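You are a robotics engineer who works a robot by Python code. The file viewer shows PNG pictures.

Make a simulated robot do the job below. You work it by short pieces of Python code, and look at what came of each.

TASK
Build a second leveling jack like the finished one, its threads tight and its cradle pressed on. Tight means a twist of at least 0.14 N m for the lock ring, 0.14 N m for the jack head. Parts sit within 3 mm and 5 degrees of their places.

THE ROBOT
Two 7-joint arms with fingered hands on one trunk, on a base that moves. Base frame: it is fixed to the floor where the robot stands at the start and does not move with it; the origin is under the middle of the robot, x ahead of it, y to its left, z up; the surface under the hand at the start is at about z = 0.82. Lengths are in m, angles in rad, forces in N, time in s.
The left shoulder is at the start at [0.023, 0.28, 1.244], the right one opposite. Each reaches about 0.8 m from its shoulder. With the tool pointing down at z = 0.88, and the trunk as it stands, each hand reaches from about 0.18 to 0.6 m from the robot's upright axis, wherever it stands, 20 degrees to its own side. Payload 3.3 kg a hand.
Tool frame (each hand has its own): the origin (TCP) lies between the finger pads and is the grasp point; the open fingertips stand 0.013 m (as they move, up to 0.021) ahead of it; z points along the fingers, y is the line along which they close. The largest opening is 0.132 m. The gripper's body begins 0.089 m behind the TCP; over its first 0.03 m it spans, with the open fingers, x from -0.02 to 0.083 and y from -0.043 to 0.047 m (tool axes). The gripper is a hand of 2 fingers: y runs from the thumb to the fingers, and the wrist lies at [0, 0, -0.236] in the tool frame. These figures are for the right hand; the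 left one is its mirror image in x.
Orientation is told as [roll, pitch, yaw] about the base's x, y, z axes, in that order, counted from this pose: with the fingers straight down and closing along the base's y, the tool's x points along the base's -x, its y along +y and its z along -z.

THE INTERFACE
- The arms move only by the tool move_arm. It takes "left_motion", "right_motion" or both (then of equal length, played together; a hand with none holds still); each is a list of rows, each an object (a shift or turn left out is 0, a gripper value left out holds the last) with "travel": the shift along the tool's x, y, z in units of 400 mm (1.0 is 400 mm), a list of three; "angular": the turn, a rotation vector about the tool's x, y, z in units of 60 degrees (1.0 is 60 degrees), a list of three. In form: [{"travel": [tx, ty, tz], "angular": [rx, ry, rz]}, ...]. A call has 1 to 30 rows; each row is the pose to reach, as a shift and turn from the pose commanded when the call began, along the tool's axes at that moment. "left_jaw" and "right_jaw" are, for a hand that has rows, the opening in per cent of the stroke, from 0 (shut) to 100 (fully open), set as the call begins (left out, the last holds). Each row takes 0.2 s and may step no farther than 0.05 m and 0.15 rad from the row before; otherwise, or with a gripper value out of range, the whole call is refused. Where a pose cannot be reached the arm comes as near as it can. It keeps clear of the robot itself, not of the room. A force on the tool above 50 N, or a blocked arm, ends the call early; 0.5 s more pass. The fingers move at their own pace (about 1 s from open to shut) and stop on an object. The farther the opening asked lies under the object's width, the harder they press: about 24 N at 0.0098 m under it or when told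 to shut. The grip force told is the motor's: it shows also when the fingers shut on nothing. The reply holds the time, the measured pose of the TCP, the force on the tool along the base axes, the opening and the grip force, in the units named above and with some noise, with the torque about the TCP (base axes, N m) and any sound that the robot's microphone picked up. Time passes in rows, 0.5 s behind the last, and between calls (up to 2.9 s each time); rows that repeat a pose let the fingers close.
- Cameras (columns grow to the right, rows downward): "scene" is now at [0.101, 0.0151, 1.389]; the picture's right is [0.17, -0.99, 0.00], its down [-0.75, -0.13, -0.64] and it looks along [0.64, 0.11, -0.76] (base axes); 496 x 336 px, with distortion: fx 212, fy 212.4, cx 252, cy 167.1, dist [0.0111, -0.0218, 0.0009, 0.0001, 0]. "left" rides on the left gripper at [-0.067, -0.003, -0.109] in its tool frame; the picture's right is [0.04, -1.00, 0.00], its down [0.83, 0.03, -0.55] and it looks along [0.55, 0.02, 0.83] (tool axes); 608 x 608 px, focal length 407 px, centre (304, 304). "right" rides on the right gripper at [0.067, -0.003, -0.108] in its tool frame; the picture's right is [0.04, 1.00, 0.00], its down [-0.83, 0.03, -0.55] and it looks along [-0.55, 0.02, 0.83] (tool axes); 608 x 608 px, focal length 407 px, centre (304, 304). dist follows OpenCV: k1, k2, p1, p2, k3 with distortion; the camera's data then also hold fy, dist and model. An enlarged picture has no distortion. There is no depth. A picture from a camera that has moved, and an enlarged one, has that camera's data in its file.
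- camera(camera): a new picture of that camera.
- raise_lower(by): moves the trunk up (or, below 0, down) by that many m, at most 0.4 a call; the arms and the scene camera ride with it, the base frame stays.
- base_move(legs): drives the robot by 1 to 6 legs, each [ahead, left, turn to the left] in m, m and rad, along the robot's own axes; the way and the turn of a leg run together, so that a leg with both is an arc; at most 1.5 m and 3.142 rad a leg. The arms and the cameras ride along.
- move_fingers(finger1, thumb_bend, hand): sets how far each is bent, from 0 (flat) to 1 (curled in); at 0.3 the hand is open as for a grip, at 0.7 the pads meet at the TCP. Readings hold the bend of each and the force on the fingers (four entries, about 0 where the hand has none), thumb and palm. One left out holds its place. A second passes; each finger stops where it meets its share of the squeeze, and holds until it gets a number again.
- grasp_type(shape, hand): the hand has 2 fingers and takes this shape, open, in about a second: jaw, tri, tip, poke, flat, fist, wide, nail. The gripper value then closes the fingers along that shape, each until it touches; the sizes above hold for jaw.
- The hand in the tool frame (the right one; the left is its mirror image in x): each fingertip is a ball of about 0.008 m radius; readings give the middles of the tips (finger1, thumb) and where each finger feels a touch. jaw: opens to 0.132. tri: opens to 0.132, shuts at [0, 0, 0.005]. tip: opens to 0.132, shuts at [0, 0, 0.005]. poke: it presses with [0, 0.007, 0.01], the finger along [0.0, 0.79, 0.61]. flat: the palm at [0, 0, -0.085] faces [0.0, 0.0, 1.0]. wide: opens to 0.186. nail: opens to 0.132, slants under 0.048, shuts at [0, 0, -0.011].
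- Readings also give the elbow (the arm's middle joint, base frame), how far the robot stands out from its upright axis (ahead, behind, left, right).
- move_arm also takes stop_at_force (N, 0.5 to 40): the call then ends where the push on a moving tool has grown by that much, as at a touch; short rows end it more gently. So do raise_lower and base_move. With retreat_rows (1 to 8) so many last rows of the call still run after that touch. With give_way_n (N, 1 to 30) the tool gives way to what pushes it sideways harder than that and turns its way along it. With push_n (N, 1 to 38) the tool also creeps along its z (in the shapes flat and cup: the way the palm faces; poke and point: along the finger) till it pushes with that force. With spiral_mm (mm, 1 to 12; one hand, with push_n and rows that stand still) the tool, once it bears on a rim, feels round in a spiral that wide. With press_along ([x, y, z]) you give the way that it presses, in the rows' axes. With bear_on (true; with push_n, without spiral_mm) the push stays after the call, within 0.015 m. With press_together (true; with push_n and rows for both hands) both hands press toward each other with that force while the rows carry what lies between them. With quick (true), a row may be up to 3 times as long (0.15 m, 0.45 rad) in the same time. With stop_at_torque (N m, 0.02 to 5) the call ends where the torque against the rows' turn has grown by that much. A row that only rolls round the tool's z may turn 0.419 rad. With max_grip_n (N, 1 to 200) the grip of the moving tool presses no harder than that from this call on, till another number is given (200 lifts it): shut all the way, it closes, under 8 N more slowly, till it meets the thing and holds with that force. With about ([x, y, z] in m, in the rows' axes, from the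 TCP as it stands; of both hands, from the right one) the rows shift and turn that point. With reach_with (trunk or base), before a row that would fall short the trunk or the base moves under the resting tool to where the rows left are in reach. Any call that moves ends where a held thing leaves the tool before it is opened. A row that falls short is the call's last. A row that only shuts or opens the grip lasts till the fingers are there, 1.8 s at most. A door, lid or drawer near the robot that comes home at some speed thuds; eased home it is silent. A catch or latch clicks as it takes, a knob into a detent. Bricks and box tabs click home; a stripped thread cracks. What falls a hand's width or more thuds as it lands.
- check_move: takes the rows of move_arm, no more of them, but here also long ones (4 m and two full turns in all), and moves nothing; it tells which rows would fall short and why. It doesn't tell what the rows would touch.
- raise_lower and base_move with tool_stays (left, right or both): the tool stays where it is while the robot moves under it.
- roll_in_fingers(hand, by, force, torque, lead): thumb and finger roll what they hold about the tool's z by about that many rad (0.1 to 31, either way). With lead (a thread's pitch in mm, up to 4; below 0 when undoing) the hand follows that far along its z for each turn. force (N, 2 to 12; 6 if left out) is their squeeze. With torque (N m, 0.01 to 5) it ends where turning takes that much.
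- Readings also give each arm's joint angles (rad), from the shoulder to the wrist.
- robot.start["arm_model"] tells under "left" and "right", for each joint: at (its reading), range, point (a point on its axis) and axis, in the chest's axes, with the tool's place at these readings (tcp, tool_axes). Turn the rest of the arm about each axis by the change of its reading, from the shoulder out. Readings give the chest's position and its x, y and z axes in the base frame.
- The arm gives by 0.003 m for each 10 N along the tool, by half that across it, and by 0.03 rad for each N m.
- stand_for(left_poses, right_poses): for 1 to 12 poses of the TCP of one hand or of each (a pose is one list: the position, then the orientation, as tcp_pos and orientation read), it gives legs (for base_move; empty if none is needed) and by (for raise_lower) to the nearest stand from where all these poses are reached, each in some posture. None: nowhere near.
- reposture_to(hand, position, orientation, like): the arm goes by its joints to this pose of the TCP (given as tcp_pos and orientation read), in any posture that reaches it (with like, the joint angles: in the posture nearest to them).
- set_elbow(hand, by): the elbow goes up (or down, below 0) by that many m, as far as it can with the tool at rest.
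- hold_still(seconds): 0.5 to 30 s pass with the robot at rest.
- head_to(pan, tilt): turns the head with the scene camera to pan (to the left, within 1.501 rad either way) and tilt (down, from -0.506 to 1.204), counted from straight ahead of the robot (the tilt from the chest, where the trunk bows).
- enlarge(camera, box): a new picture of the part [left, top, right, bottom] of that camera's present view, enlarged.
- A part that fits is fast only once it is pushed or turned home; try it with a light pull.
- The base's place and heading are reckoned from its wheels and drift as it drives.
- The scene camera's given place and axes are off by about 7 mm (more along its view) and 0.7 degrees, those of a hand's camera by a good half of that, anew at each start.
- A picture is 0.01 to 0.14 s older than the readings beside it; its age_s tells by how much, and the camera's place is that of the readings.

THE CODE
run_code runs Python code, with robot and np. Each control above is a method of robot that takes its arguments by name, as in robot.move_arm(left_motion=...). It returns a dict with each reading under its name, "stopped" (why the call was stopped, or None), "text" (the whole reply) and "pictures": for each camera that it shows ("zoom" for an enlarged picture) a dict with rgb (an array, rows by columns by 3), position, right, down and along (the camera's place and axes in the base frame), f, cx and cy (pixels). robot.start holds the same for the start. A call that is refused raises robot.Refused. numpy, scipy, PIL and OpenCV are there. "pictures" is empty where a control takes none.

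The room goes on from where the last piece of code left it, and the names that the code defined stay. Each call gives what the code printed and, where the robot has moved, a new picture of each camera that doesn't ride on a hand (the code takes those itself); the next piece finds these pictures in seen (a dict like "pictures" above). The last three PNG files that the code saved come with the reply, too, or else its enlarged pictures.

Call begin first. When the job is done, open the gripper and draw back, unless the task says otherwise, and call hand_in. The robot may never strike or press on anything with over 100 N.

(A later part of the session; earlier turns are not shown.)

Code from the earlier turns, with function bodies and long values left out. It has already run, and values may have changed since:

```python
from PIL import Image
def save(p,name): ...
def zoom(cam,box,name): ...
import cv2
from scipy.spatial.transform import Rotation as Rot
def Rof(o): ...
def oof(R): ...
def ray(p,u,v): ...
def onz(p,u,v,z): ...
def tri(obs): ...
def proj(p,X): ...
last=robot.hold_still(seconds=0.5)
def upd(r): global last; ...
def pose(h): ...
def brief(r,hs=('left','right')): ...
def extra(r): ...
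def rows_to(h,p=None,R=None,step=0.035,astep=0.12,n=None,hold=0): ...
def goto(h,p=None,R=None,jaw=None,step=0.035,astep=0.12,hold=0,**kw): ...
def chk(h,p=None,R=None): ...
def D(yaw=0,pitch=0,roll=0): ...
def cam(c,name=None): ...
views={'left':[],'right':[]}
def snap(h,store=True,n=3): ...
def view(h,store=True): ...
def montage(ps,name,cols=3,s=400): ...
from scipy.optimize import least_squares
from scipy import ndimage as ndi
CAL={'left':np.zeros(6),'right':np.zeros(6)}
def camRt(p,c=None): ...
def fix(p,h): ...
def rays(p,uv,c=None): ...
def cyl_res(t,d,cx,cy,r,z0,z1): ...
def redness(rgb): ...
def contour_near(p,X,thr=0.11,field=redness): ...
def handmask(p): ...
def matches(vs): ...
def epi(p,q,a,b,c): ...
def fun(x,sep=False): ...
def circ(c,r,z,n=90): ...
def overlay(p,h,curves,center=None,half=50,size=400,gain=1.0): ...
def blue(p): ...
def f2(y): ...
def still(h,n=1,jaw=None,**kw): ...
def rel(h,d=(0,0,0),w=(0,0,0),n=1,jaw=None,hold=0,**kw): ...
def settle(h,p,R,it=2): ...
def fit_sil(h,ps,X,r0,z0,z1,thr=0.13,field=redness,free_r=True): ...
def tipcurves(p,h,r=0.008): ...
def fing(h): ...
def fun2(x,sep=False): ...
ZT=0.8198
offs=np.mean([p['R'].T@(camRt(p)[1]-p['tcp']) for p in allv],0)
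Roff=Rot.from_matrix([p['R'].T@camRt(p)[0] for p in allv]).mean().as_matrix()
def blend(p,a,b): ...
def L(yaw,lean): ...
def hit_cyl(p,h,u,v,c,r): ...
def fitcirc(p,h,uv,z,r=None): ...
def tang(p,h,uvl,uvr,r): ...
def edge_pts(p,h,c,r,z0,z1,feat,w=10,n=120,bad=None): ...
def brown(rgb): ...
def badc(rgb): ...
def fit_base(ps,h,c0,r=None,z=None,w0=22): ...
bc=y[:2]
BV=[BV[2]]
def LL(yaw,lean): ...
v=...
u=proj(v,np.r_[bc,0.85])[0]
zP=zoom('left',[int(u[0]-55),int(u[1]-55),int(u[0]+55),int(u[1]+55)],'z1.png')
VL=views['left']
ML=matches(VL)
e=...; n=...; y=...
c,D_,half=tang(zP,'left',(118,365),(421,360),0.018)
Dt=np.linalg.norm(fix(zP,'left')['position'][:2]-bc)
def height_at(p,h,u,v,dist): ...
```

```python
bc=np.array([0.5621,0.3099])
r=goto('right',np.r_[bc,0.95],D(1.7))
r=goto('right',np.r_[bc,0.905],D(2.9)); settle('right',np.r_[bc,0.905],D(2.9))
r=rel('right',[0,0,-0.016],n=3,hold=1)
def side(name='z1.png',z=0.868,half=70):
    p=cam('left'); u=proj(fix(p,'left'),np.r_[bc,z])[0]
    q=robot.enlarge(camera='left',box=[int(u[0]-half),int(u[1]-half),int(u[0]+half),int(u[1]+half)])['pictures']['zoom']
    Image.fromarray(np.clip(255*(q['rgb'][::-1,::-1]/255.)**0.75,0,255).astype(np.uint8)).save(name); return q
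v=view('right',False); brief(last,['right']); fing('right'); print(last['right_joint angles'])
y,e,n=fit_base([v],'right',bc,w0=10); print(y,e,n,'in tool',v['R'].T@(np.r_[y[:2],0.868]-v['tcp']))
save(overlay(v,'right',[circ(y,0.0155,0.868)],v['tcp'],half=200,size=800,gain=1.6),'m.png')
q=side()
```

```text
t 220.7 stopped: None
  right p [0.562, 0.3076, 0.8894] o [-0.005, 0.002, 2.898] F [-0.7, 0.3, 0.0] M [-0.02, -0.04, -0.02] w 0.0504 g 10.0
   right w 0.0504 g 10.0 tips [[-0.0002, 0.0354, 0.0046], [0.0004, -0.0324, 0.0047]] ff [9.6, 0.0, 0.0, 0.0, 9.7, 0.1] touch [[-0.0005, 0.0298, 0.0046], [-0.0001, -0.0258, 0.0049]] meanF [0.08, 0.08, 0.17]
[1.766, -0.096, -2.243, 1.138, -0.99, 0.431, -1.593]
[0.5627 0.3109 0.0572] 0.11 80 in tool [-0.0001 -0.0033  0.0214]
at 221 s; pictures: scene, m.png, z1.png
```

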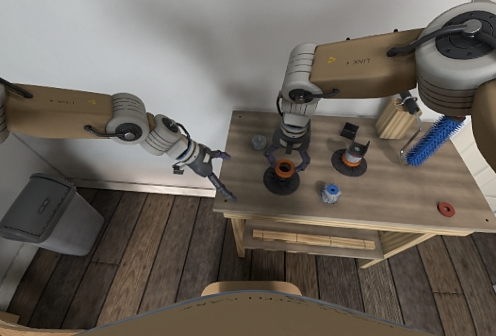

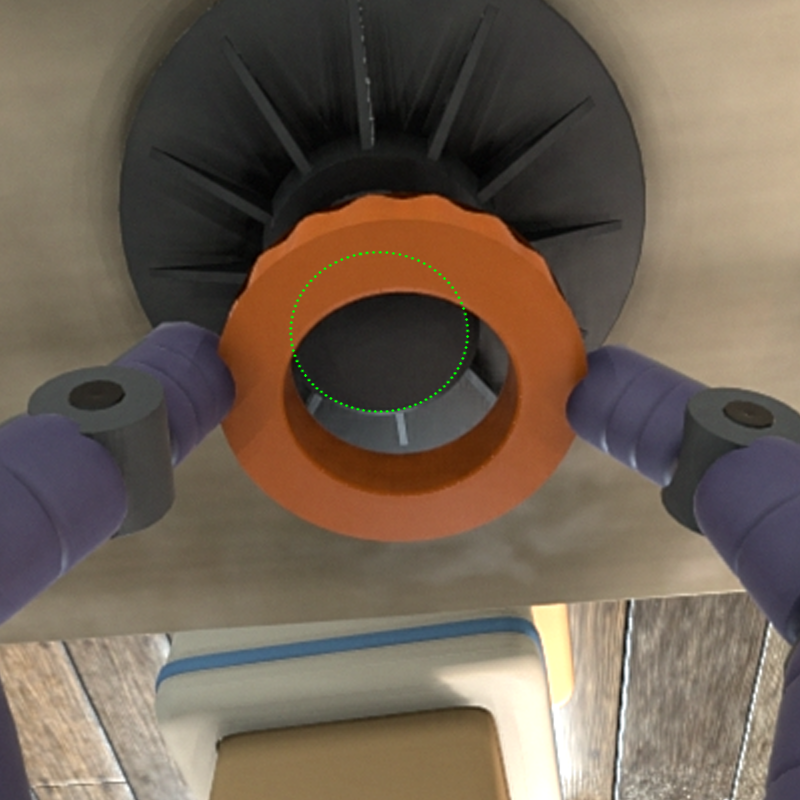

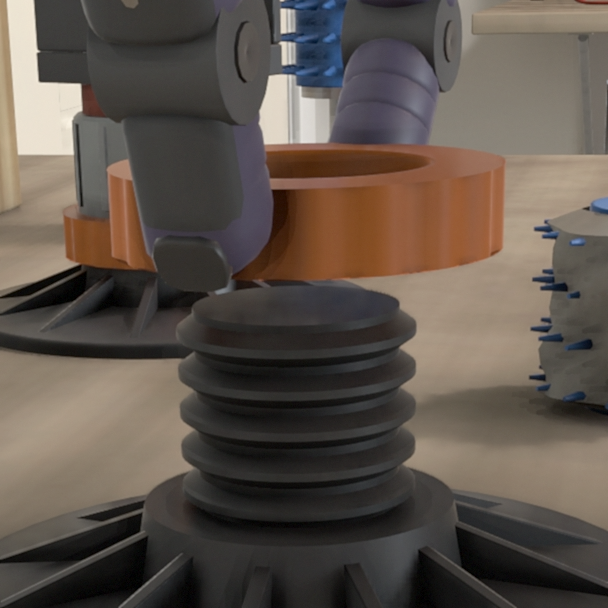

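```python
def ring_off(v):
    zb=v['tcp'][2]-0.0152
    yr,e=fit_sil('right',[v],np.r_[v['tcp'][:2],zb+0.006],0.0294,zb,zb+0.0118)
    yb,e2,n=fit_base([v],'right',bc,w0=10)
    return yr,yb
yr,yb=ring_off(v); print(yr,yb,yb[:2]-yr[:2])
d=yb[:2]-yr[:2]
r=rel('right',[d[0],d[1],-0.003],n=3,hold=1)
v=view('right',False); brief(last,['right'])
yr,yb=ring_off(v); print(yr,yb,yb[:2]-yr[:2])
save(overlay(v,'right',[circ(yb,0.0155,0.868)],v['tcp'],half=200,size=800,gain=1.6),'m.png')
q=side()
```

```text
[0.5602 0.3079 0.0294] [0.5627 0.3109 0.0572] [0.0025 0.003 ]
t 222.5 stopped: None
  right p [0.564, 0.3121, 0.8865] o [-0.005, 0.002, 2.898] F [-0.1, -0.9, -0.8] M [-0.03, 0.01, 0.0] w 0.0504 g 9.9
[0.5638 0.3108 0.0291] [0.5635 0.311  0.0572] [-0.0003  0.0002]
at 222 s; pictures: scene, m.png, z1.png
```

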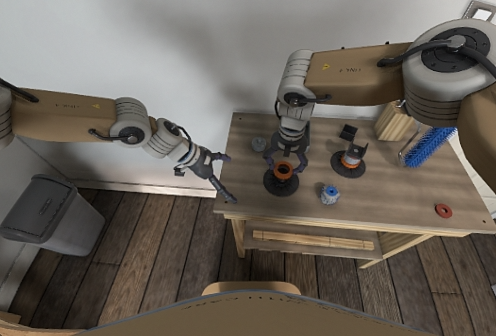

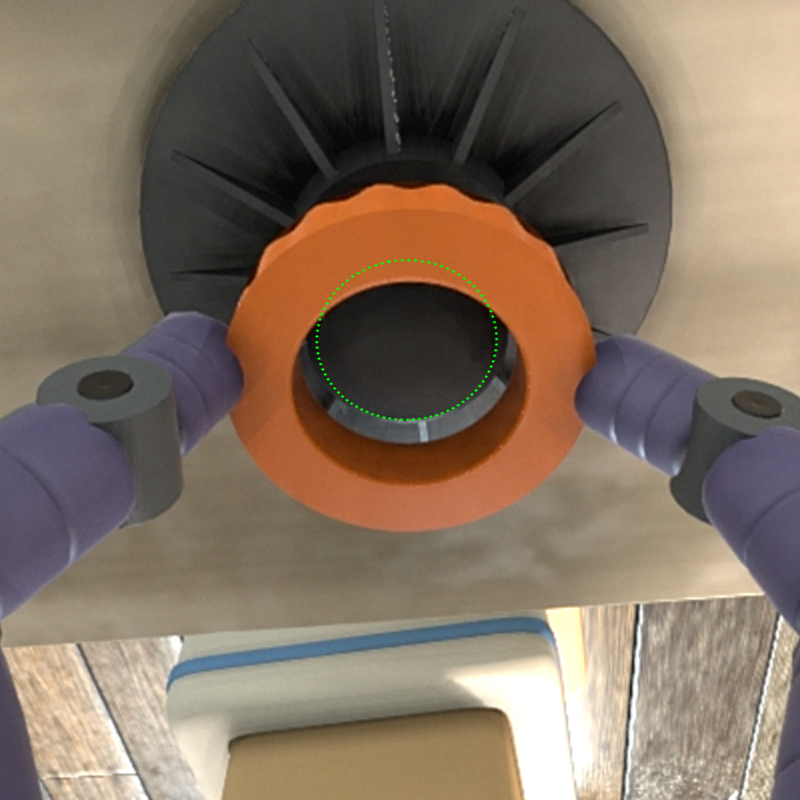

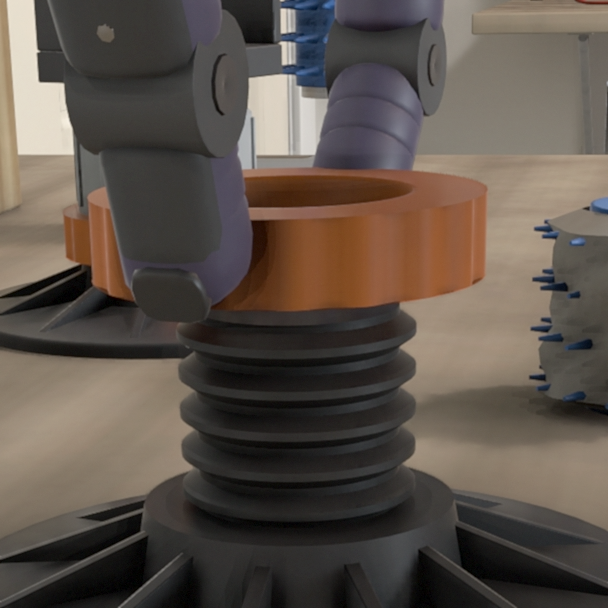

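```python
r=rel('right',[-0.0012,-0.0002,-0.001],n=2,hold=1)
r=rel('right',[0,0,-0.012],n=20,stop_at_force=3); brief(r,['right']); extra(r)
v=view('right',False); brief(last,['right']); fing('right')
save(overlay(v,'right',[circ(yb,0.0155,0.868)],v['tcp'],half=200,size=800,gain=1.6),'m.png')
q=side()
```

```text
t 225.9 stopped: stopped in row 10 (right hand): the force on the tool changed by as much as was asked; the commanded pose now lies on the row's line, as far along as the tool got
  right p [0.5622, 0.3127, 0.8823] o [-0.003, 0.002, 2.898] F [0.5, 0.4, 0.3] M [-0.02, 0.03, -0.02] w 0.0504 g 9.9
   > right_touch: [[0.0006, 0.03, 0.0051], [0.0002, -0.0265, 0.005]]
   > right joints allow a turn about the tool's z of: [5.061, -1.571]
   > stopped in row 10 (right hand): the force on the tool changed by as much as was asked; the commanded pose now lies on the row's line, as far along as the tool got
t 226.5 stopped: None
  right p [0.5622, 0.3127, 0.8823] o [-0.003, 0.002, 2.898] F [-0.4, 0.7, 0.0] M [0.03, 0.01, 0.02] w 0.0504 g 10.0
   right w 0.0504 g 10.0 tips [[-0.0002, 0.0354, 0.0046], [0.0004, -0.0324, 0.0047]] ff [9.8, 0.0, 0.0, 0.0, 9.9, 0.0] touch [[-0.0001, 0.0302, 0.005], [0.0003, -0.026, 0.0049]] meanF [0.06, 0.29, -0.26]
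at 227 s; pictures: scene, m.png, z1.png
```

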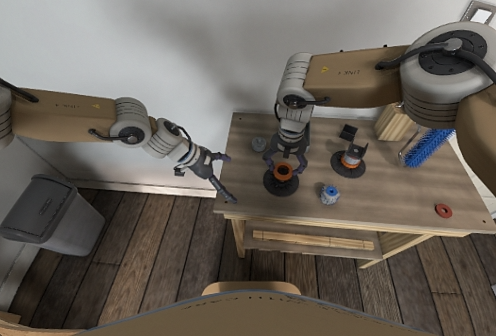

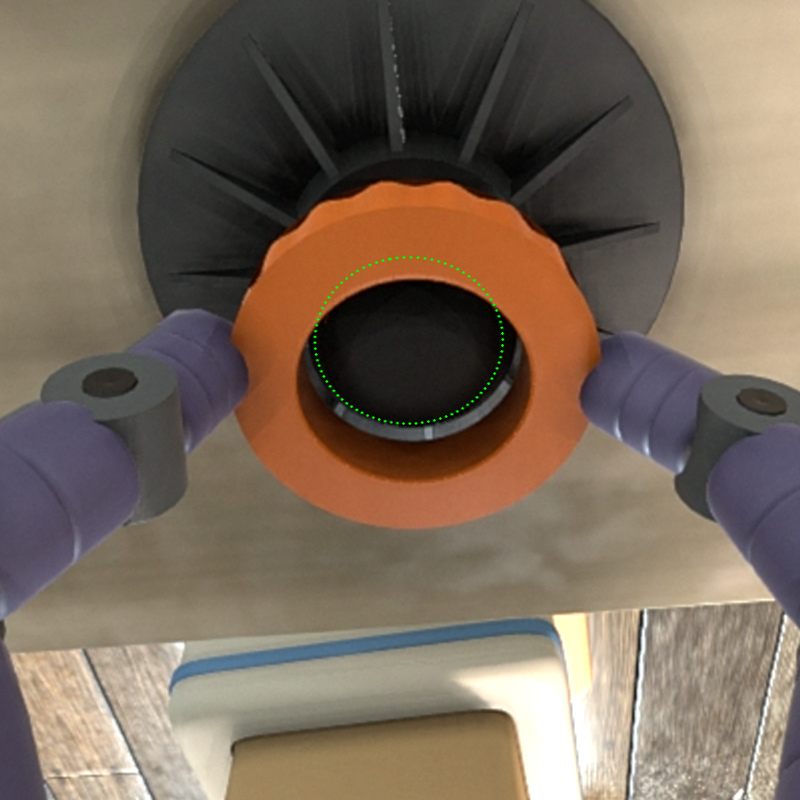

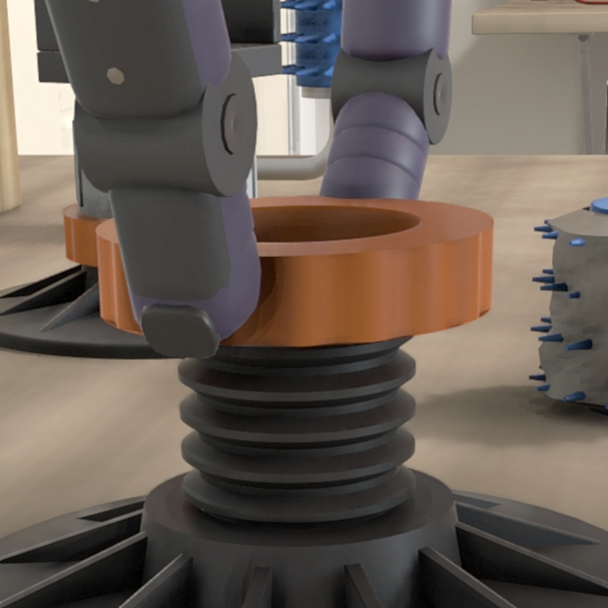

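```python
r=still('right',10,push_n=4); brief(r,['right']); fing('right'); extra(r)
v=view('right',False); brief(last,['right']); fing('right')
save(overlay(v,'right',[circ(yb,0.0155,0.868)],v['tcp'],half=200,size=800,gain=1.6),'m.png')
q=side()
```

```text
t 228.7 stopped: None
  right p [0.5626, 0.3122, 0.8826] o [-0.003, 0.004, 2.898] F [0.3, 0.0, 3.5] M [-0.01, 0.03, -0.02] w 0.0503 g 10.0
   right w 0.0503 g 10.0 tips [[-0.0002, 0.0354, 0.0046], [0.0004, -0.0324, 0.0047]] ff [10.5, 0.0, 0.1, 0.1, 10.4, 0.1] touch [[0.0006, 0.0295, 0.005], [0.0004, -0.0265, 0.0045]] meanF [-0.35, 0.2, 3.74]
   > left_mean force: [0.01, -0.05, 0.06]
   > right_mean force: [-0.35, 0.2, 3.74]
   > right_touch: [[0.0006, 0.0295, 0.005], [0.0004, -0.0265, 0.0045]]
   > right joints allow a turn about the tool's z of: [5.061, -1.571]
t 229.3 stopped: None
  right p [0.5626, 0.3122, 0.8826] o [-0.003, 0.004, 2.898] F [-1.2, 0.3, 4.2] M [0.0, 0.0, -0.02] w 0.0503 g 9.8
   right w 0.0503 g 9.8 tips [[-0.0002, 0.0354, 0.0046], [0.0004, -0.0324, 0.0047]] ff [10.4, 0.0, 0.0, 0.1, 10.3, 0.1] touch [[0.0, 0.0301, 0.0053], [0.0006, -0.0258, 0.0052]] meanF [-0.11, 0.06, 3.96]
at 229 s; pictures: scene, m.png, z1.png
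```

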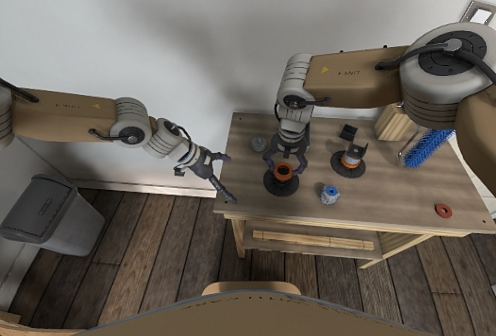

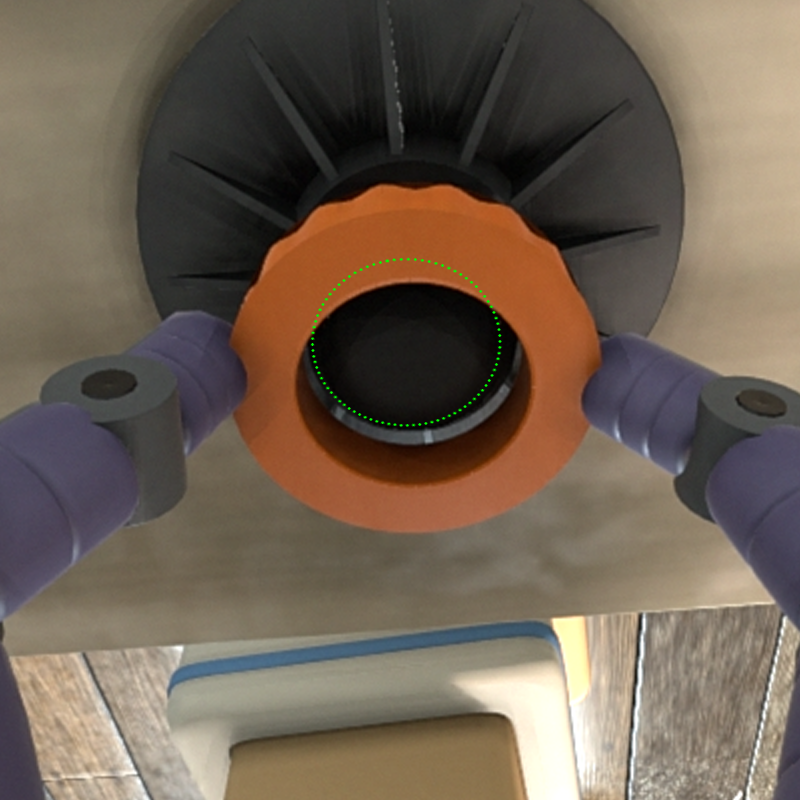

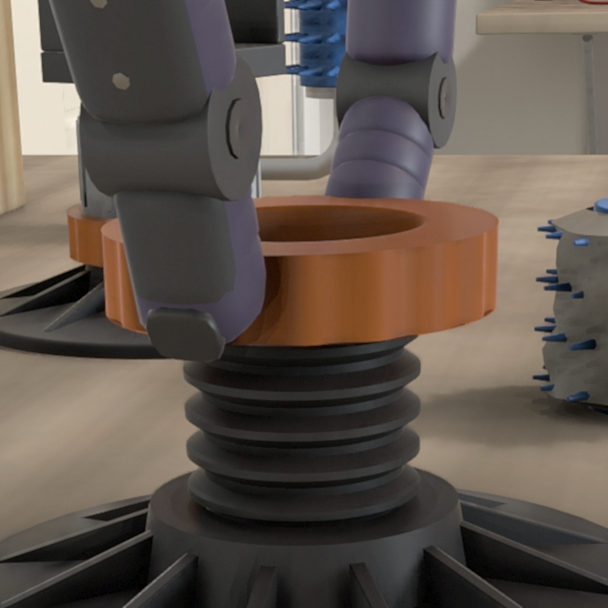

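```python
def turn(h,ang,about=(0,0,0),astep=0.15,dz=0.0,hold=0,**kw):
    n=int(np.ceil(abs(ang)/astep))
    rows=[{'travel':[0,0,dz*k/n/0.4],'angular':[0,0,ang*k/n/(np.pi/3)]} for k in range(1,n+1)]
    rows+=[rows[-1]]*hold
    if np.linalg.norm(about)>0: kw['about']=list(map(float,about))
    return upd(robot.move_arm(**{h+'_motion':rows},**kw))
def line(r,h='right'):
    snd=[l for l in r['text'].split('\n') if 'sound' in l.lower() or 'hear' in l.lower() or 'click' in l.lower() or 'crack' in l.lower()]
    print(f"t{r['clock']:.1f} p",r[h+'_tcp_pos'],'o',r[h+'_orientation'],'F',r.get(h+'_mean force',r[h+'_contact_force']),'M',r[h+'_moment'],'w',r[h+'_gripper_width'],'j7',r[h+'_joint angles'][6],'|',(r['stopped'] or '')[:90],snd)
for i in range(3):
    r=turn('right',0.6,about=(0,0.0013,0),astep=0.1,push_n=4,stop_at_torque=0.12,hold=2); line(r)
    if r['stopped']: break
extra(r)
v=view('right',False); fing('right')
save(overlay(v,'right',[circ(yb,0.0155,0.868)],v['tcp'],half=200,size=800,gain=1.6),'m.png')
q=side()
```

```text
t231.1 p [0.5643, 0.3114, 0.8807] o [0.0, 0.001, 2.298] F [-0.08, 0.13, 3.39] M [-0.03, 0.03, 0.01] w 0.0503 j7 -1.182 |  []
t232.9 p [0.564, 0.3106, 0.8801] o [0.002, 0.004, 1.7] F [0.4, 0.35, 3.32] M [-0.01, -0.04, 0.03] w 0.0503 j7 -0.688 |  []
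t234.7 p [0.5635, 0.3102, 0.8804] o [-0.004, 0.0, 1.096] F [0.42, -0.76, 3.74] M [0.02, -0.01, 0.01] w 0.0507 j7 -0.166 |  []
   > left_mean force: [-0.27, 0.28, -0.09]
   > right_mean force: [0.42, -0.76, 3.74]
   > right_touch: [[0.0, 0.0306, 0.0047], [0.0007, -0.0259, 0.0046]]
   > right joints allow a turn about the tool's z of: [3.316, -3.316]
   right w 0.0507 g 10.5 tips [[-0.0002, 0.0354, 0.0046], [0.0004, -0.0324, 0.0047]] ff [10.2, 0.1, 0.1, 0.1, 10.8, 0.0] touch [[0.0004, 0.0301, 0.0046], [-0.0004, -0.0258, 0.0051]] meanF [0.1, -0.55, 3.16]
at 235 s; pictures: scene, m.png, z1.png
```

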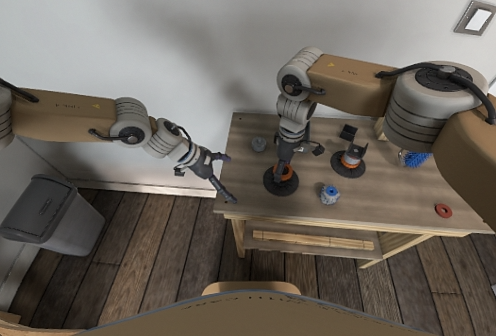

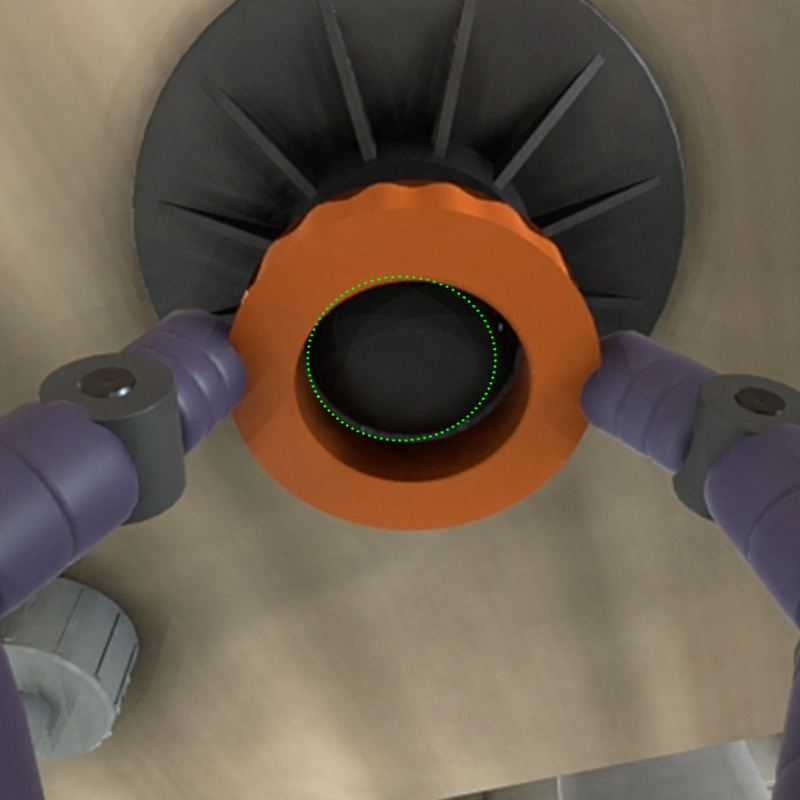

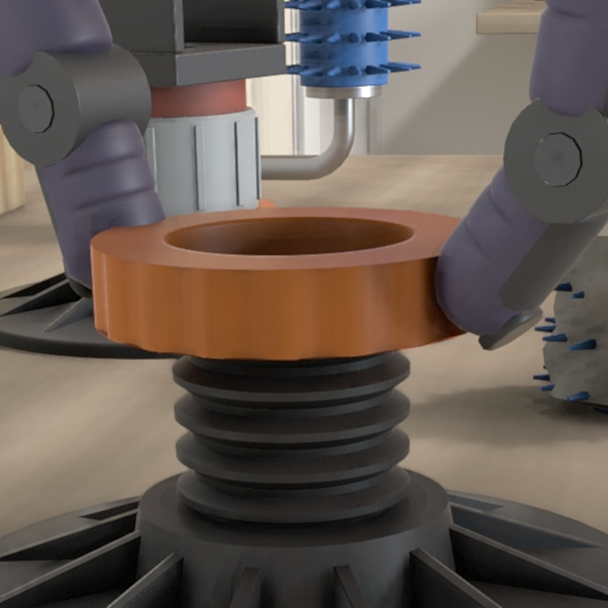

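```python
print(last['right_elbow'])
for i in range(3):
    r=turn('right',1.0,about=(0,0.0013,0),astep=0.125,push_n=4,stop_at_torque=0.12,hold=2); line(r)
    if r['stopped']: break
extra(r)
v=view('right',False); fing('right'); print(fit_base([v],'right',bc,w0=14))
save(overlay(v,'right',[],v['tcp'],half=200,size=800,gain=1.6),'m.png')
q=side()
```

```text
[0.4111, 0.1783, 1.2278]
t237.5 p [0.5629, 0.3098, 0.8777] o [-0.002, -0.006, 0.097] F [-0.21, 0.5, 3.81] M [0.03, 0.03, 0.01] w 0.0507 j7 0.728 |  []
t239.7 p [0.5609, 0.3103, 0.8777] o [-0.002, -0.004, -0.904] F [-0.63, 0.9, 3.01] M [0.0, -0.01, 0.02] w 0.0507 j7 1.703 |  []
t242.0 p [0.5622, 0.3104, 0.8773] o [0.0, -0.003, -1.902] F [0.8, 0.44, 4.21] M [-0.03, 0.0, 0.02] w 0.0507 j7 2.691 |  []
   > left_mean force: [0.1, -0.31, 0.02]
   > right_mean force: [0.8, 0.44, 4.21]
   > right_touch: [[-0.0005, 0.0304, 0.0054], [0.0001, -0.0253, 0.0051]]
   > right joints allow a turn about the tool's z of: [0.175, -6.283]
   right w 0.0507 g 10.0 tips [[-0.0002, 0.0354, 0.0046], [0.0004, -0.0324, 0.0047]] ff [10.7, 0.0, 0.1, 0.1, 10.3, 0.0] touch [[-0.0004, 0.0297, 0.0052], [0.0, -0.0264, 0.0051]] meanF [0.78, -0.05, 3.73]
(array([0.5662, 0.31  , 0.0576]), 0.09, 78)
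at 243 s; pictures: scene, m.png, z1.png
```

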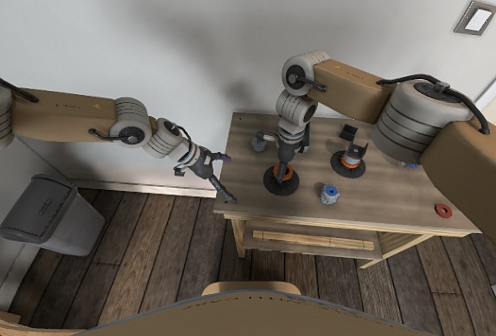

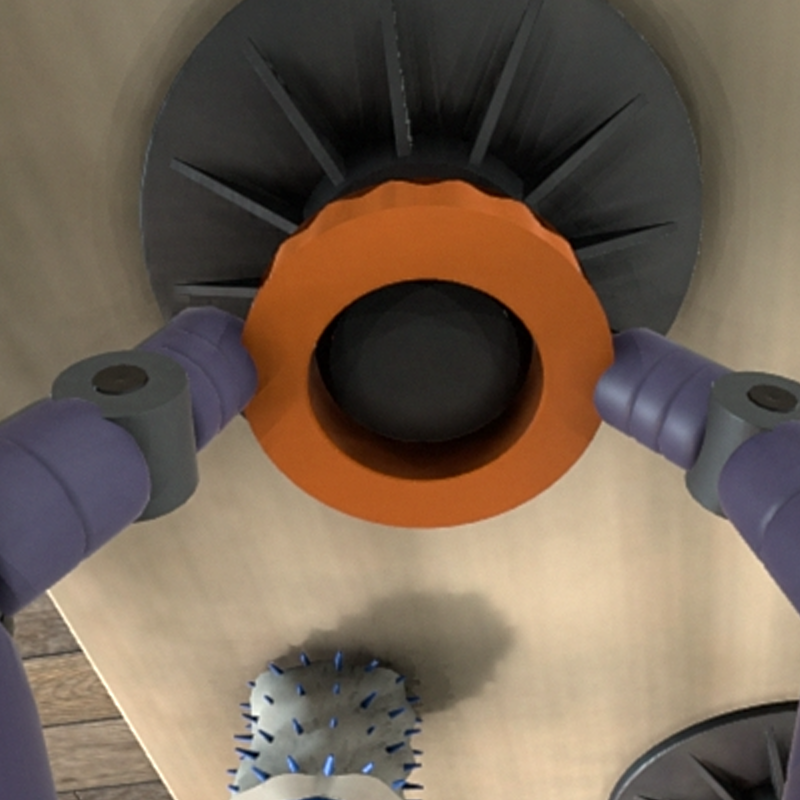

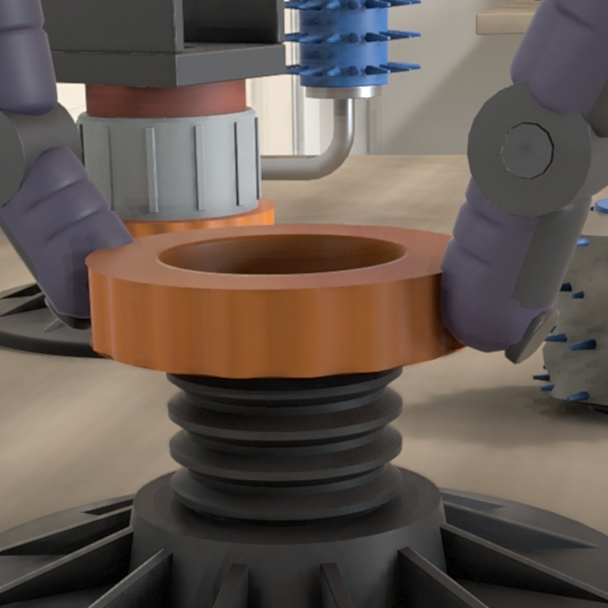

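```python
zring=0.8674-0.006*4.8/(2*np.pi)
def release(h='right',jaw=55,up=0.001):
    rel(h,[0,0,up],n=1); return still(h,3,jaw=jaw)
def locate():
    global bc
    v=view('right',False); y,e,n=fit_base([v],'right',bc,w0=14)
    if e<0.5 and n>40 and abs(y[2]-0.0574)<0.001: bc=y[:2].copy()
    else: print('poor base fit',y,e,n)
    return v,y
def centre(z,tol=0.0007,it=3,h='right'):
    for i in range(it):
        v,y=locate(); cp=fix(v,'right')
        # tool pose as seen from the camera, so that the offset is purely visual
        Rc,t=camRt(v); Rt=Rc@Roff.T; tp=t-Rt@offs
        tp=0.5*(tp+v['tcp'])
        d=np.r_[bc-tp[:2],z-v['tcp'][2]]
        w=np.cross(v['R'][:,2],[0,0,-1.]); 
        if np.linalg.norm(w)<0.008: w=np.zeros(3)
        print('  centre: axis',bc,'off',np.round(d*1000,1),'tilt',np.round(w,3))
        if np.linalg.norm(d[:2])<tol and abs(d[2])<0.001: break
        rel(h,d,w,n=max(2,int(np.linalg.norm(d)/0.008)+1),hold=1)
    return v
r=release(); line(r); fing('right')
r=turn('right',-5.6,astep=0.3); line(r)
v=centre(zring+0.0125)
save(overlay(v,'right',tipcurves(v,'right'),v['tcp'],half=200,size=800,gain=1.6),'m.png')
q=side()
```

```text
t245.0 p [0.5599, 0.3101, 0.8761] o [0.0, -0.003, -1.902] F [0.07, 0.15, 0.74] M [0.0, -0.01, 0.0] w 0.0735 j7 2.717 |  []
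   right w 0.0735 g 0.1 tips [[-0.0002, 0.0452, 0.0054], [0.0, -0.0451, 0.0047]] ff [0.1, 0.1, 0.0, 0.0, 0.0, 0.1] touch None meanF [0.07, 0.15, 0.74]
t249.7 p [0.5596, 0.3102, 0.8757] o [0.005, -0.004, -2.59] F [-0.2, 0.4, -0.9] M [0.02, -0.02, 0.01] w 0.0735 j7 -2.386 |  []
  centre: axis [0.5649 0.3105] off [ 5.1 -0.1 -0.4] tilt [0. 0. 0.]
  centre: axis [0.566  0.3111] off [ 0.3 -0.2 -0.8] tilt [0. 0. 0.]
at 252 s; pictures: scene, m.png, z1.png
```

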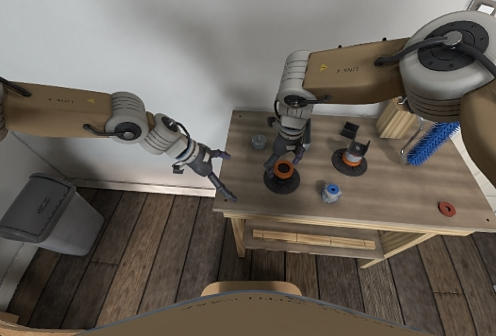

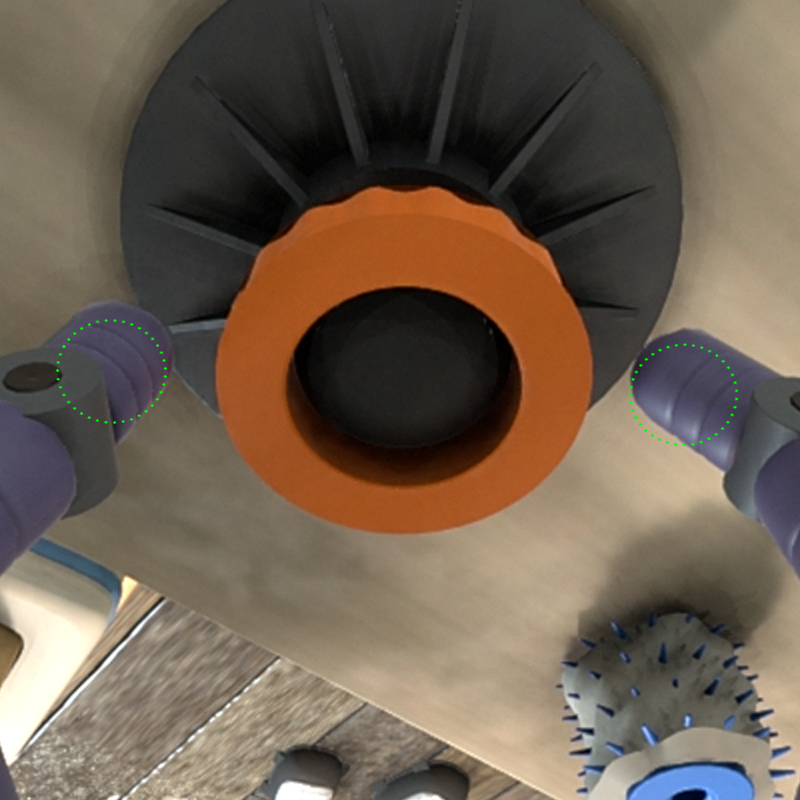

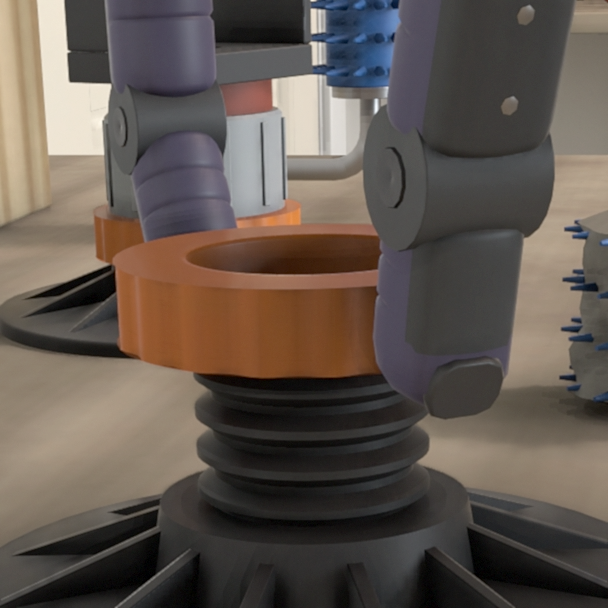

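```python
def grip(f=10,h='right'):
    r=still(h,4,jaw=0,max_grip_n=f); t=np.array(r[h+'_fingertips']); line(r,h); fing(h); return np.array([0,t[:,1].mean(),0])
def stroke(total,ab,chunk=1.4,push=4,tq=0.1,astep=0.14):
    done=0
    while done<total-1e-6:
        a=min(chunk,total-done); y0=last['right_orientation'][2]
        r=turn('right',a,about=ab,astep=astep,push_n=push,stop_at_torque=tq,hold=2); line(r)
        done+=(y0-r['right_orientation'][2]+1)%(2*np.pi)-1 if r['stopped'] else a
        if r['stopped']: break
    return done,r
ab=grip(); print(ab)
done,r=stroke(5.6,ab); zring-=done*0.006/(2*np.pi); print(done,zring)
v,y=locate(); print(y)
q=side()
```

```text
t253.6 p [0.5644, 0.3099, 0.8764] o [0.005, -0.005, -2.59] F [-0.03, 0.08, 0.02] M [0.0, -0.01, 0.02] w 0.0515 j7 -2.403 |  []
   right w 0.0515 g 9.5 tips [[-0.0009, 0.0342, 0.0052], [0.0002, -0.0339, 0.0044]] ff [9.4, 0.1, 0.0, 0.0, 9.3, 0.0] touch [[-0.002, 0.0293, 0.005], [0.001, -0.028, 0.0037]] meanF [-0.03, 0.08, 0.02]
[0.     0.0002 0.    ]
t256.3 p [0.5666, 0.3118, 0.8733] o [-0.001, 0.003, 2.29] F [-0.61, -0.26, 3.53] M [0.04, 0.03, 0.03] w 0.0511 j7 -1.257 |  []
t258.8 p [0.5674, 0.3102, 0.873] o [-0.003, -0.001, 0.892] F [-0.37, 0.26, 3.23] M [0.02, 0.02, -0.03] w 0.0511 j7 -0.042 |  []
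t261.4 p [0.5664, 0.3115, 0.8699] o [-0.001, 0.001, -0.507] F [-0.31, -0.14, 3.46] M [-0.01, 0.0, 0.05] w 0.0511 j7 1.281 |  []
t264.0 p [0.566, 0.3105, 0.8704] o [0.003, -0.002, -1.908] F [-0.23, 0.49, 3.09] M [0.01, 0.01, 0.06] w 0.0507 j7 2.679 |  []
5.6 0.8574687315510657
[0.5672 0.311  0.0575]
at 265 s; pictures: scene, z1.png
```

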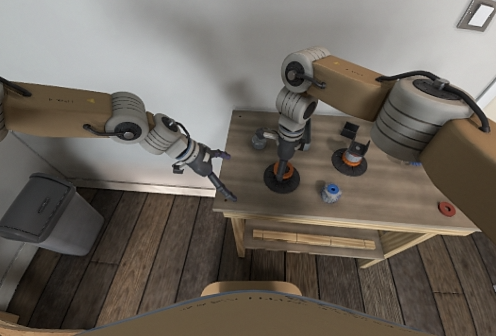

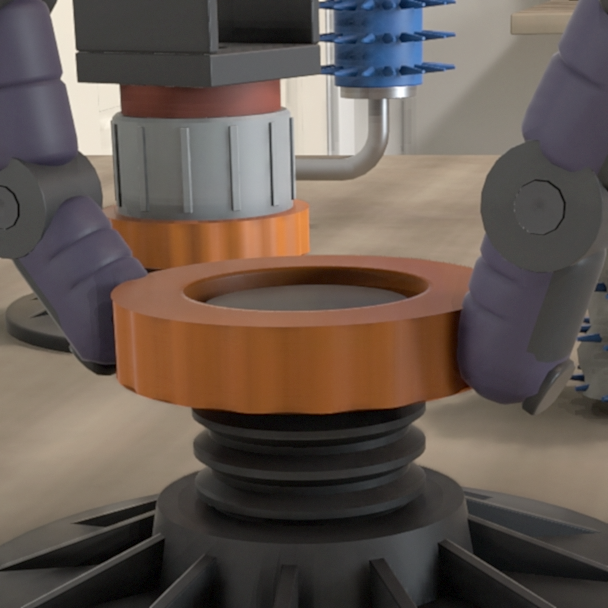

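```python
def rewind(z,jaw=62,target_j7=-2.35):
    r=release(jaw=jaw)
    a=r['right_joint angles'][6]; yaw=r['right_orientation'][2]
    back=(3.7-yaw)%(2*np.pi)
    r=turn('right',-back,astep=0.3); line(r)
    return centre(z)
for k in range(2):
    v=rewind(zring+0.0125); ab=grip()
    done,r=stroke(5.6,ab); zring-=done*0.006/(2*np.pi); print(done,zring)
    if r['stopped']: break
v,y=locate(); print(y)
q=side(z=0.855)
```

```text
t272.6 p [0.5646, 0.3103, 0.8689] o [0.003, 0.001, -2.591] F [0.2, -0.4, 0.0] M [-0.03, -0.01, -0.01] w 0.0811 j7 -2.412 |  []
  centre: axis [0.5667 0.3106] off [ 0.4 -1.1 -0.3] tilt [0. 0. 0.]
  centre: axis [0.5665 0.31  ] off [0.8 0.5 0.7] tilt [0. 0. 0.]
  centre: axis [0.5671 0.3093] off [ 0.2  0.2 -0.8] tilt [0. 0. 0.]
t278.3 p [0.5668, 0.3095, 0.8706] o [0.003, 0.001, -2.591] F [0.09, -0.08, 0.0] M [0.01, 0.0, -0.02] w 0.0518 j7 -2.417 |  []
   right w 0.0518 g 9.8 tips [[0.0003, 0.0332, 0.0059], [0.0, -0.0358, 0.0055]] ff [9.2, 0.0, 0.1, 0.1, 9.0, 0.0] touch [[-0.0005, 0.0281, 0.0056], [-0.0007, -0.0299, 0.0055]] meanF [0.09, -0.08, 0.0]
t280.9 p [0.5655, 0.3099, 0.8683] o [0.005, 0.005, 2.295] F [0.3, -0.43, 3.57] M [0.04, -0.01, 0.03] w 0.0517 j7 -1.278 |  []
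t283.5 p [0.5659, 0.3122, 0.8661] o [-0.004, 0.003, 0.895] F [-1.3, -0.17, 3.43] M [0.03, 0.0, 0.03] w 0.0516 j7 -0.075 |  []
t286.1 p [0.5671, 0.3124, 0.8667] o [-0.005, -0.002, -0.502] F [-0.56, -0.14, 3.46] M [0.0, 0.02, 0.04] w 0.0515 j7 1.206 |  []
t288.7 p [0.5685, 0.3114, 0.8637] o [0.001, -0.003, -1.909] F [0.48, 0.35, 3.13] M [0.03, 0.0, 0.01] w 0.0515 j7 2.608 |  []
5.6 0.8521211254631781
t296.1 p [0.5683, 0.3098, 0.8648] o [0.005, 0.004, -2.581] F [1.4, -0.8, 0.1] M [-0.01, 0.0, -0.04] w 0.0814 j7 -2.456 |  []
  centre: axis [0.567  0.3092] off [-0.9 -1.2 -0.2] tilt [0. 0. 0.]
  centre: axis [0.5677 0.3094] off [ 1.3 -0.6  0.5] tilt [0. 0. 0.]
  centre: axis [0.5681 0.3099] off [ 0.4  1.2 -0.4] tilt [0. 0. 0.]
t302.6 p [0.5682, 0.3105, 0.8625] o [0.005, 0.004, -2.581] F [-0.03, -0.06, 0.09] M [-0.01, 0.01, -0.06] w 0.0506 j7 -2.456 |  []
   right w 0.0506 g 10.2 tips [[0.0008, 0.0328, 0.0048], [-0.0001, -0.0348, 0.0047]] ff [9.0, 0.0, 0.0, 0.1, 9.3, 0.0] touch [[0.0003, 0.0277, 0.0047], [-0.0005, -0.0285, 0.0047]] meanF [-0.03, -0.06, 0.09]
t305.2 p [0.5684, 0.3108, 0.8609] o [0.003, 0.003, 2.297] F [0.67, -0.03, 3.65] M [-0.01, -0.06, 0.02] w 0.0506 j7 -1.326 |  []
t307.8 p [0.5693, 0.3118, 0.8597] o [0.0, 0.001, 0.893] F [0.07, -0.66, 3.66] M [-0.02, -0.02, 0.05] w 0.0506 j7 -0.134 |  []
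t310.4 p [0.5697, 0.3118, 0.8583] o [0.001, 0.001, -0.509] F [-0.21, 0.54, 4.08] M [0.01, -0.02, 0.03] w 0.0506 j7 1.1 |  []
t313.1 p [0.571, 0.31, 0.8571] o [0.001, -0.006, -1.903] F [0.14, 0.12, 2.97] M [-0.02, 0.0, 0.02] w 0.0506 j7 2.45 |  []
5.6 0.8467735193752904
[0.5709 0.31   0.0572]
at 314 s; pictures: scene, z1.png
```

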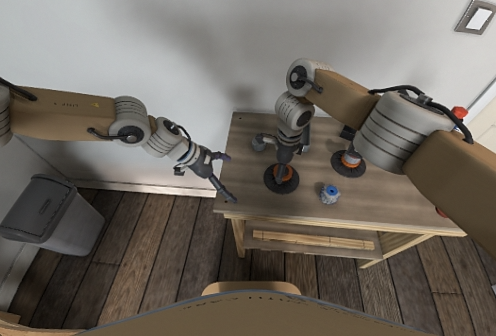

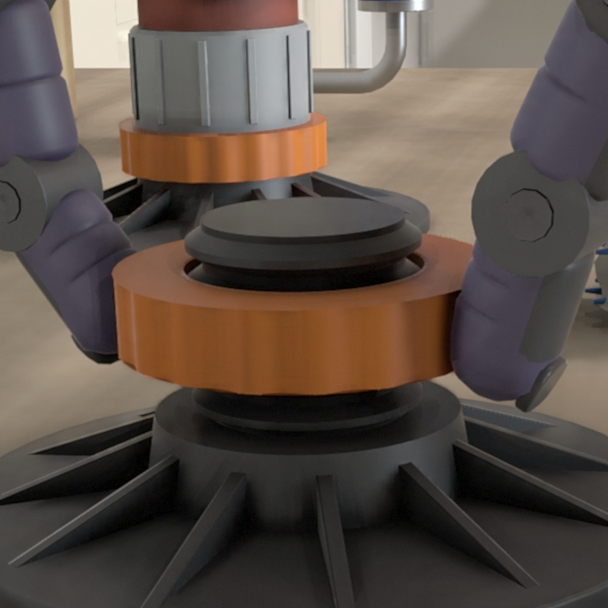

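```python
v=rewind(zring+0.0135); ab=grip()
done,r=stroke(5.6,ab); zring-=done*0.006/(2*np.pi); print(done,zring)
v=rewind(zring+0.0135); print(last['right_joint angles'],last['right_elbow'])
q=side(z=0.845)
```

```text
t319.9 p [0.5685, 0.311, 0.8579] o [0.007, -0.001, -2.579] F [-0.9, -0.5, -0.3] M [-0.02, 0.01, 0.01] w 0.0825 j7 -2.471 |  []
  centre: axis [0.5704 0.3098] off [ 1.7 -1.1  2.8] tilt [0. 0. 0.]
  centre: axis [0.5718 0.3096] off [0.9 0.  0.5] tilt [0. 0. 0.]
  centre: axis [0.5709 0.3091] off [-0.8 -0.4 -0.7] tilt [0. 0. 0.]
t326.6 p [0.5699, 0.3095, 0.859] o [0.007, 0.0, -2.585] F [0.06, 0.04, -0.03] M [-0.02, -0.01, -0.04] w 0.0517 j7 -2.47 |  []
   right w 0.0517 g 9.9 tips [[0.0007, 0.0271, 0.0053], [0.0004, -0.0402, 0.0049]] ff [9.1, 0.1, 0.0, 0.1, 9.3, 0.1] touch [[0.0005, 0.0222, 0.0048], [0.0007, -0.0335, 0.0043]] meanF [0.06, 0.04, -0.03]
t329.2 p [0.5631, 0.3114, 0.858] o [0.002, 0.005, 2.295] F [0.32, 0.04, 3.64] M [0.01, -0.02, 0.03] w 0.0515 j7 -1.304 |  []
t331.9 p [0.5605, 0.3199, 0.8556] o [-0.002, -0.001, 0.902] F [-0.02, 0.39, 3.9] M [-0.05, 0.02, -0.02] w 0.0515 j7 -0.11 |  []
t334.4 p [0.5716, 0.3213, 0.8543] o [-0.002, -0.005, -0.504] F [-0.53, -0.16, 3.21] M [-0.01, -0.03, 0.03] w 0.0515 j7 1.002 |  []
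t336.4 p [0.5753, 0.3176, 0.8549] o [-0.003, -0.007, -1.248] F [-0.9, 0.0, 0.9] M [0.0, -0.03, 0.0] w 0.0515 j7 1.518 | stopped in row 7 (left hand): the arm was blocked; the commanded pose is now the measured  []
4.943999999999999 0.8420523471434125
t343.4 p [0.5747, 0.3183, 0.8546] o [0.0, -0.002, -2.583] F [0.0, 0.4, -0.3] M [-0.02, 0.06, 0.02] w 0.0832 j7 -3.014 |  []
  centre: axis [0.5706 0.3152] off [-3.9 -2.7  1.2] tilt [0. 0. 0.]
  centre: axis [0.5715 0.3158] off [ 3.   1.5 -1.1] tilt [0. 0. 0.]
  centre: axis [0.5715 0.315 ] off [ 0.  -0.9 -0.3] tilt [0. 0. 0.]
[1.45, -0.176, -1.817, 0.611, -1.332, 0.099, -2.887] [0.4043, 0.2047, 1.2071]
at 348 s; hardest press of base, trunk or arm so far: 54 N; pictures: scene, z1.png
```

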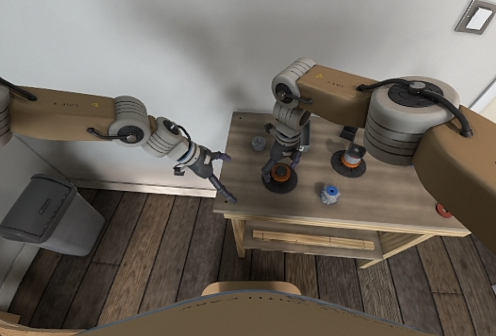

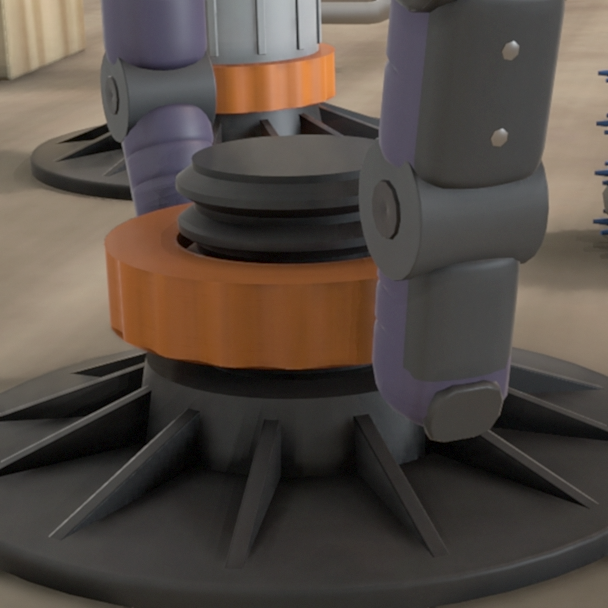

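```python
print(r['text'])
print('-----')
r2=upd(robot.hold_still(seconds=1)); print(r2['text'])
p=cam('left'); Image.fromarray(p['rgb'][::-1,::-1]).save('left.png')
```

```text
clock: 336.4
left_tcp_pos: [0.5418, 0.4698, 0.8683]
left_orientation: [-0.005, 0.603, 1.74]
left_contact_force: [-0.4, -0.5, 0.0]
left_moment: [0.01, -0.02, 0.01]
left_gripper_width: 0.1315
left_gripper_force: 0.0
left_shape: jaw
left_bend: [0.3, 0.3]
left_finger forces: [0.0, 0.0, 0.0, 0.0, 0.0, 0.1]
left_fingertips: [[0.0005, 0.0732, 0.0045], [-0.0002, -0.0739, 0.0052]]
left_joint angles: [1.576, 0.407, -2.142, 1.56, -0.405, 0.126, -0.204]
left_elbow: [0.4061, 0.7798, 1.2327]
right_tcp_pos: [0.5753, 0.3176, 0.8549]
right_orientation: [-0.003, -0.007, -1.248]
right_contact_force: [-0.9, 0.0, 0.9]
right_moment: [0.0, -0.03, 0.0]
right_gripper_width: 0.0515
right_gripper_force: 9.7
right_shape: jaw
right_bend: [0.59, 0.51]
right_finger forces: [9.0, 0.1, 0.0, 0.0, 9.4, 0.0]
right_fingertips: [[0.0007, 0.0271, 0.0053], [0.0004, -0.0402, 0.0049]]
right_touch: [[0.0001, 0.0221, 0.0052], [-0.0001, -0.0343, 0.0048]]
right_joint angles: [1.372, -0.325, -1.162, 0.042, -1.363, -0.483, 1.518]
right_elbow: [0.3907, 0.2417, 1.2036]
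right joints allow a turn about the tool's z of: [1.396, -5.585]
the right upper arm leant on something, up to 55 N
trunk travel left (down, up): [-0.532, 0.229]
robot x, y, heading: [0.1011, 0.407, -0.007]
stands out: [0.536, 0.301, 0.449, 0.345]
chest position: [0.113, 0.4066, 1.2501]
chest axes: [[0.9998, -0.0032, -0.018], [0.0032, 1.0, -0.0009], [0.018, 0.0008, 0.9998]]
head pan, tilt: [-0.002, 0.949]
hardest press of base, trunk or arm so far: 54 N
stops so far: 1
stopped in row 7 (left hand): the arm was blocked; the commanded pose is now the measured one
-----
clock: 349.3
left_tcp_pos: [0.5396, 0.469, 0.869]
left_orientation: [-0.005, 0.603, 1.74]
left_contact_force: [-0.2, -0.2, 0.0]
left_mean force: [0.03, -0.06, -0.07]
left_moment: [0.01, -0.04, 0.06]
left_gripper_width: 0.1315
left_gripper_force: 0.1
left_shape: jaw
left_bend: [0.3, 0.3]
left_finger forces: [0.0, 0.0, 0.0, 0.0, 0.1, 0.0]
left_fingertips: [[0.0005, 0.0732, 0.0045], [-0.0002, -0.0739, 0.0052]]
left_joint angles: [1.573, 0.407, -2.143, 1.562, -0.403, 0.124, -0.204]
left_elbow: [0.4033, 0.7807, 1.2328]
right_tcp_pos: [0.5727, 0.3161, 0.8547]
right_orientation: [0.0, -0.002, -2.583]
right_contact_force: [-0.7, 0.5, 0.8]
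right_mean force: [0.19, 0.04, 0.07]
right_moment: [-0.02, 0.01, -0.04]
right_gripper_width: 0.0832
right_gripper_force: 0.0
right_shape: jaw
right_bend: [0.45, 0.45]
right_finger forces: [0.0, 0.1, 0.0, 0.0, 0.0, 0.0]
right_fingertips: [[0.0007, 0.049, 0.0045], [0.0002, -0.05, 0.0043]]
right_joint angles: [1.45, -0.176, -1.817, 0.609, -1.332, 0.099, -2.887]
right_elbow: [0.4043, 0.2047, 1.2071]
trunk travel left (down, up): [-0.532, 0.229]
robot x, y, heading: [0.1011, 0.407, -0.007]
stands out: [0.549, 0.301, 0.449, 0.339]
chest position: [0.1118, 0.4066, 1.2506]
chest axes: [[0.9998, -0.0032, -0.0178], [0.0032, 1.0, -0.0008], [0.0178, 0.0008, 0.9998]]
head pan, tilt: [-0.002, 0.949]
hardest press of base, trunk or arm so far: 54 N
stops so far: 1
at 349 s; hardest press of base, trunk or arm so far: 54 N; pictures: scene, left.png
```

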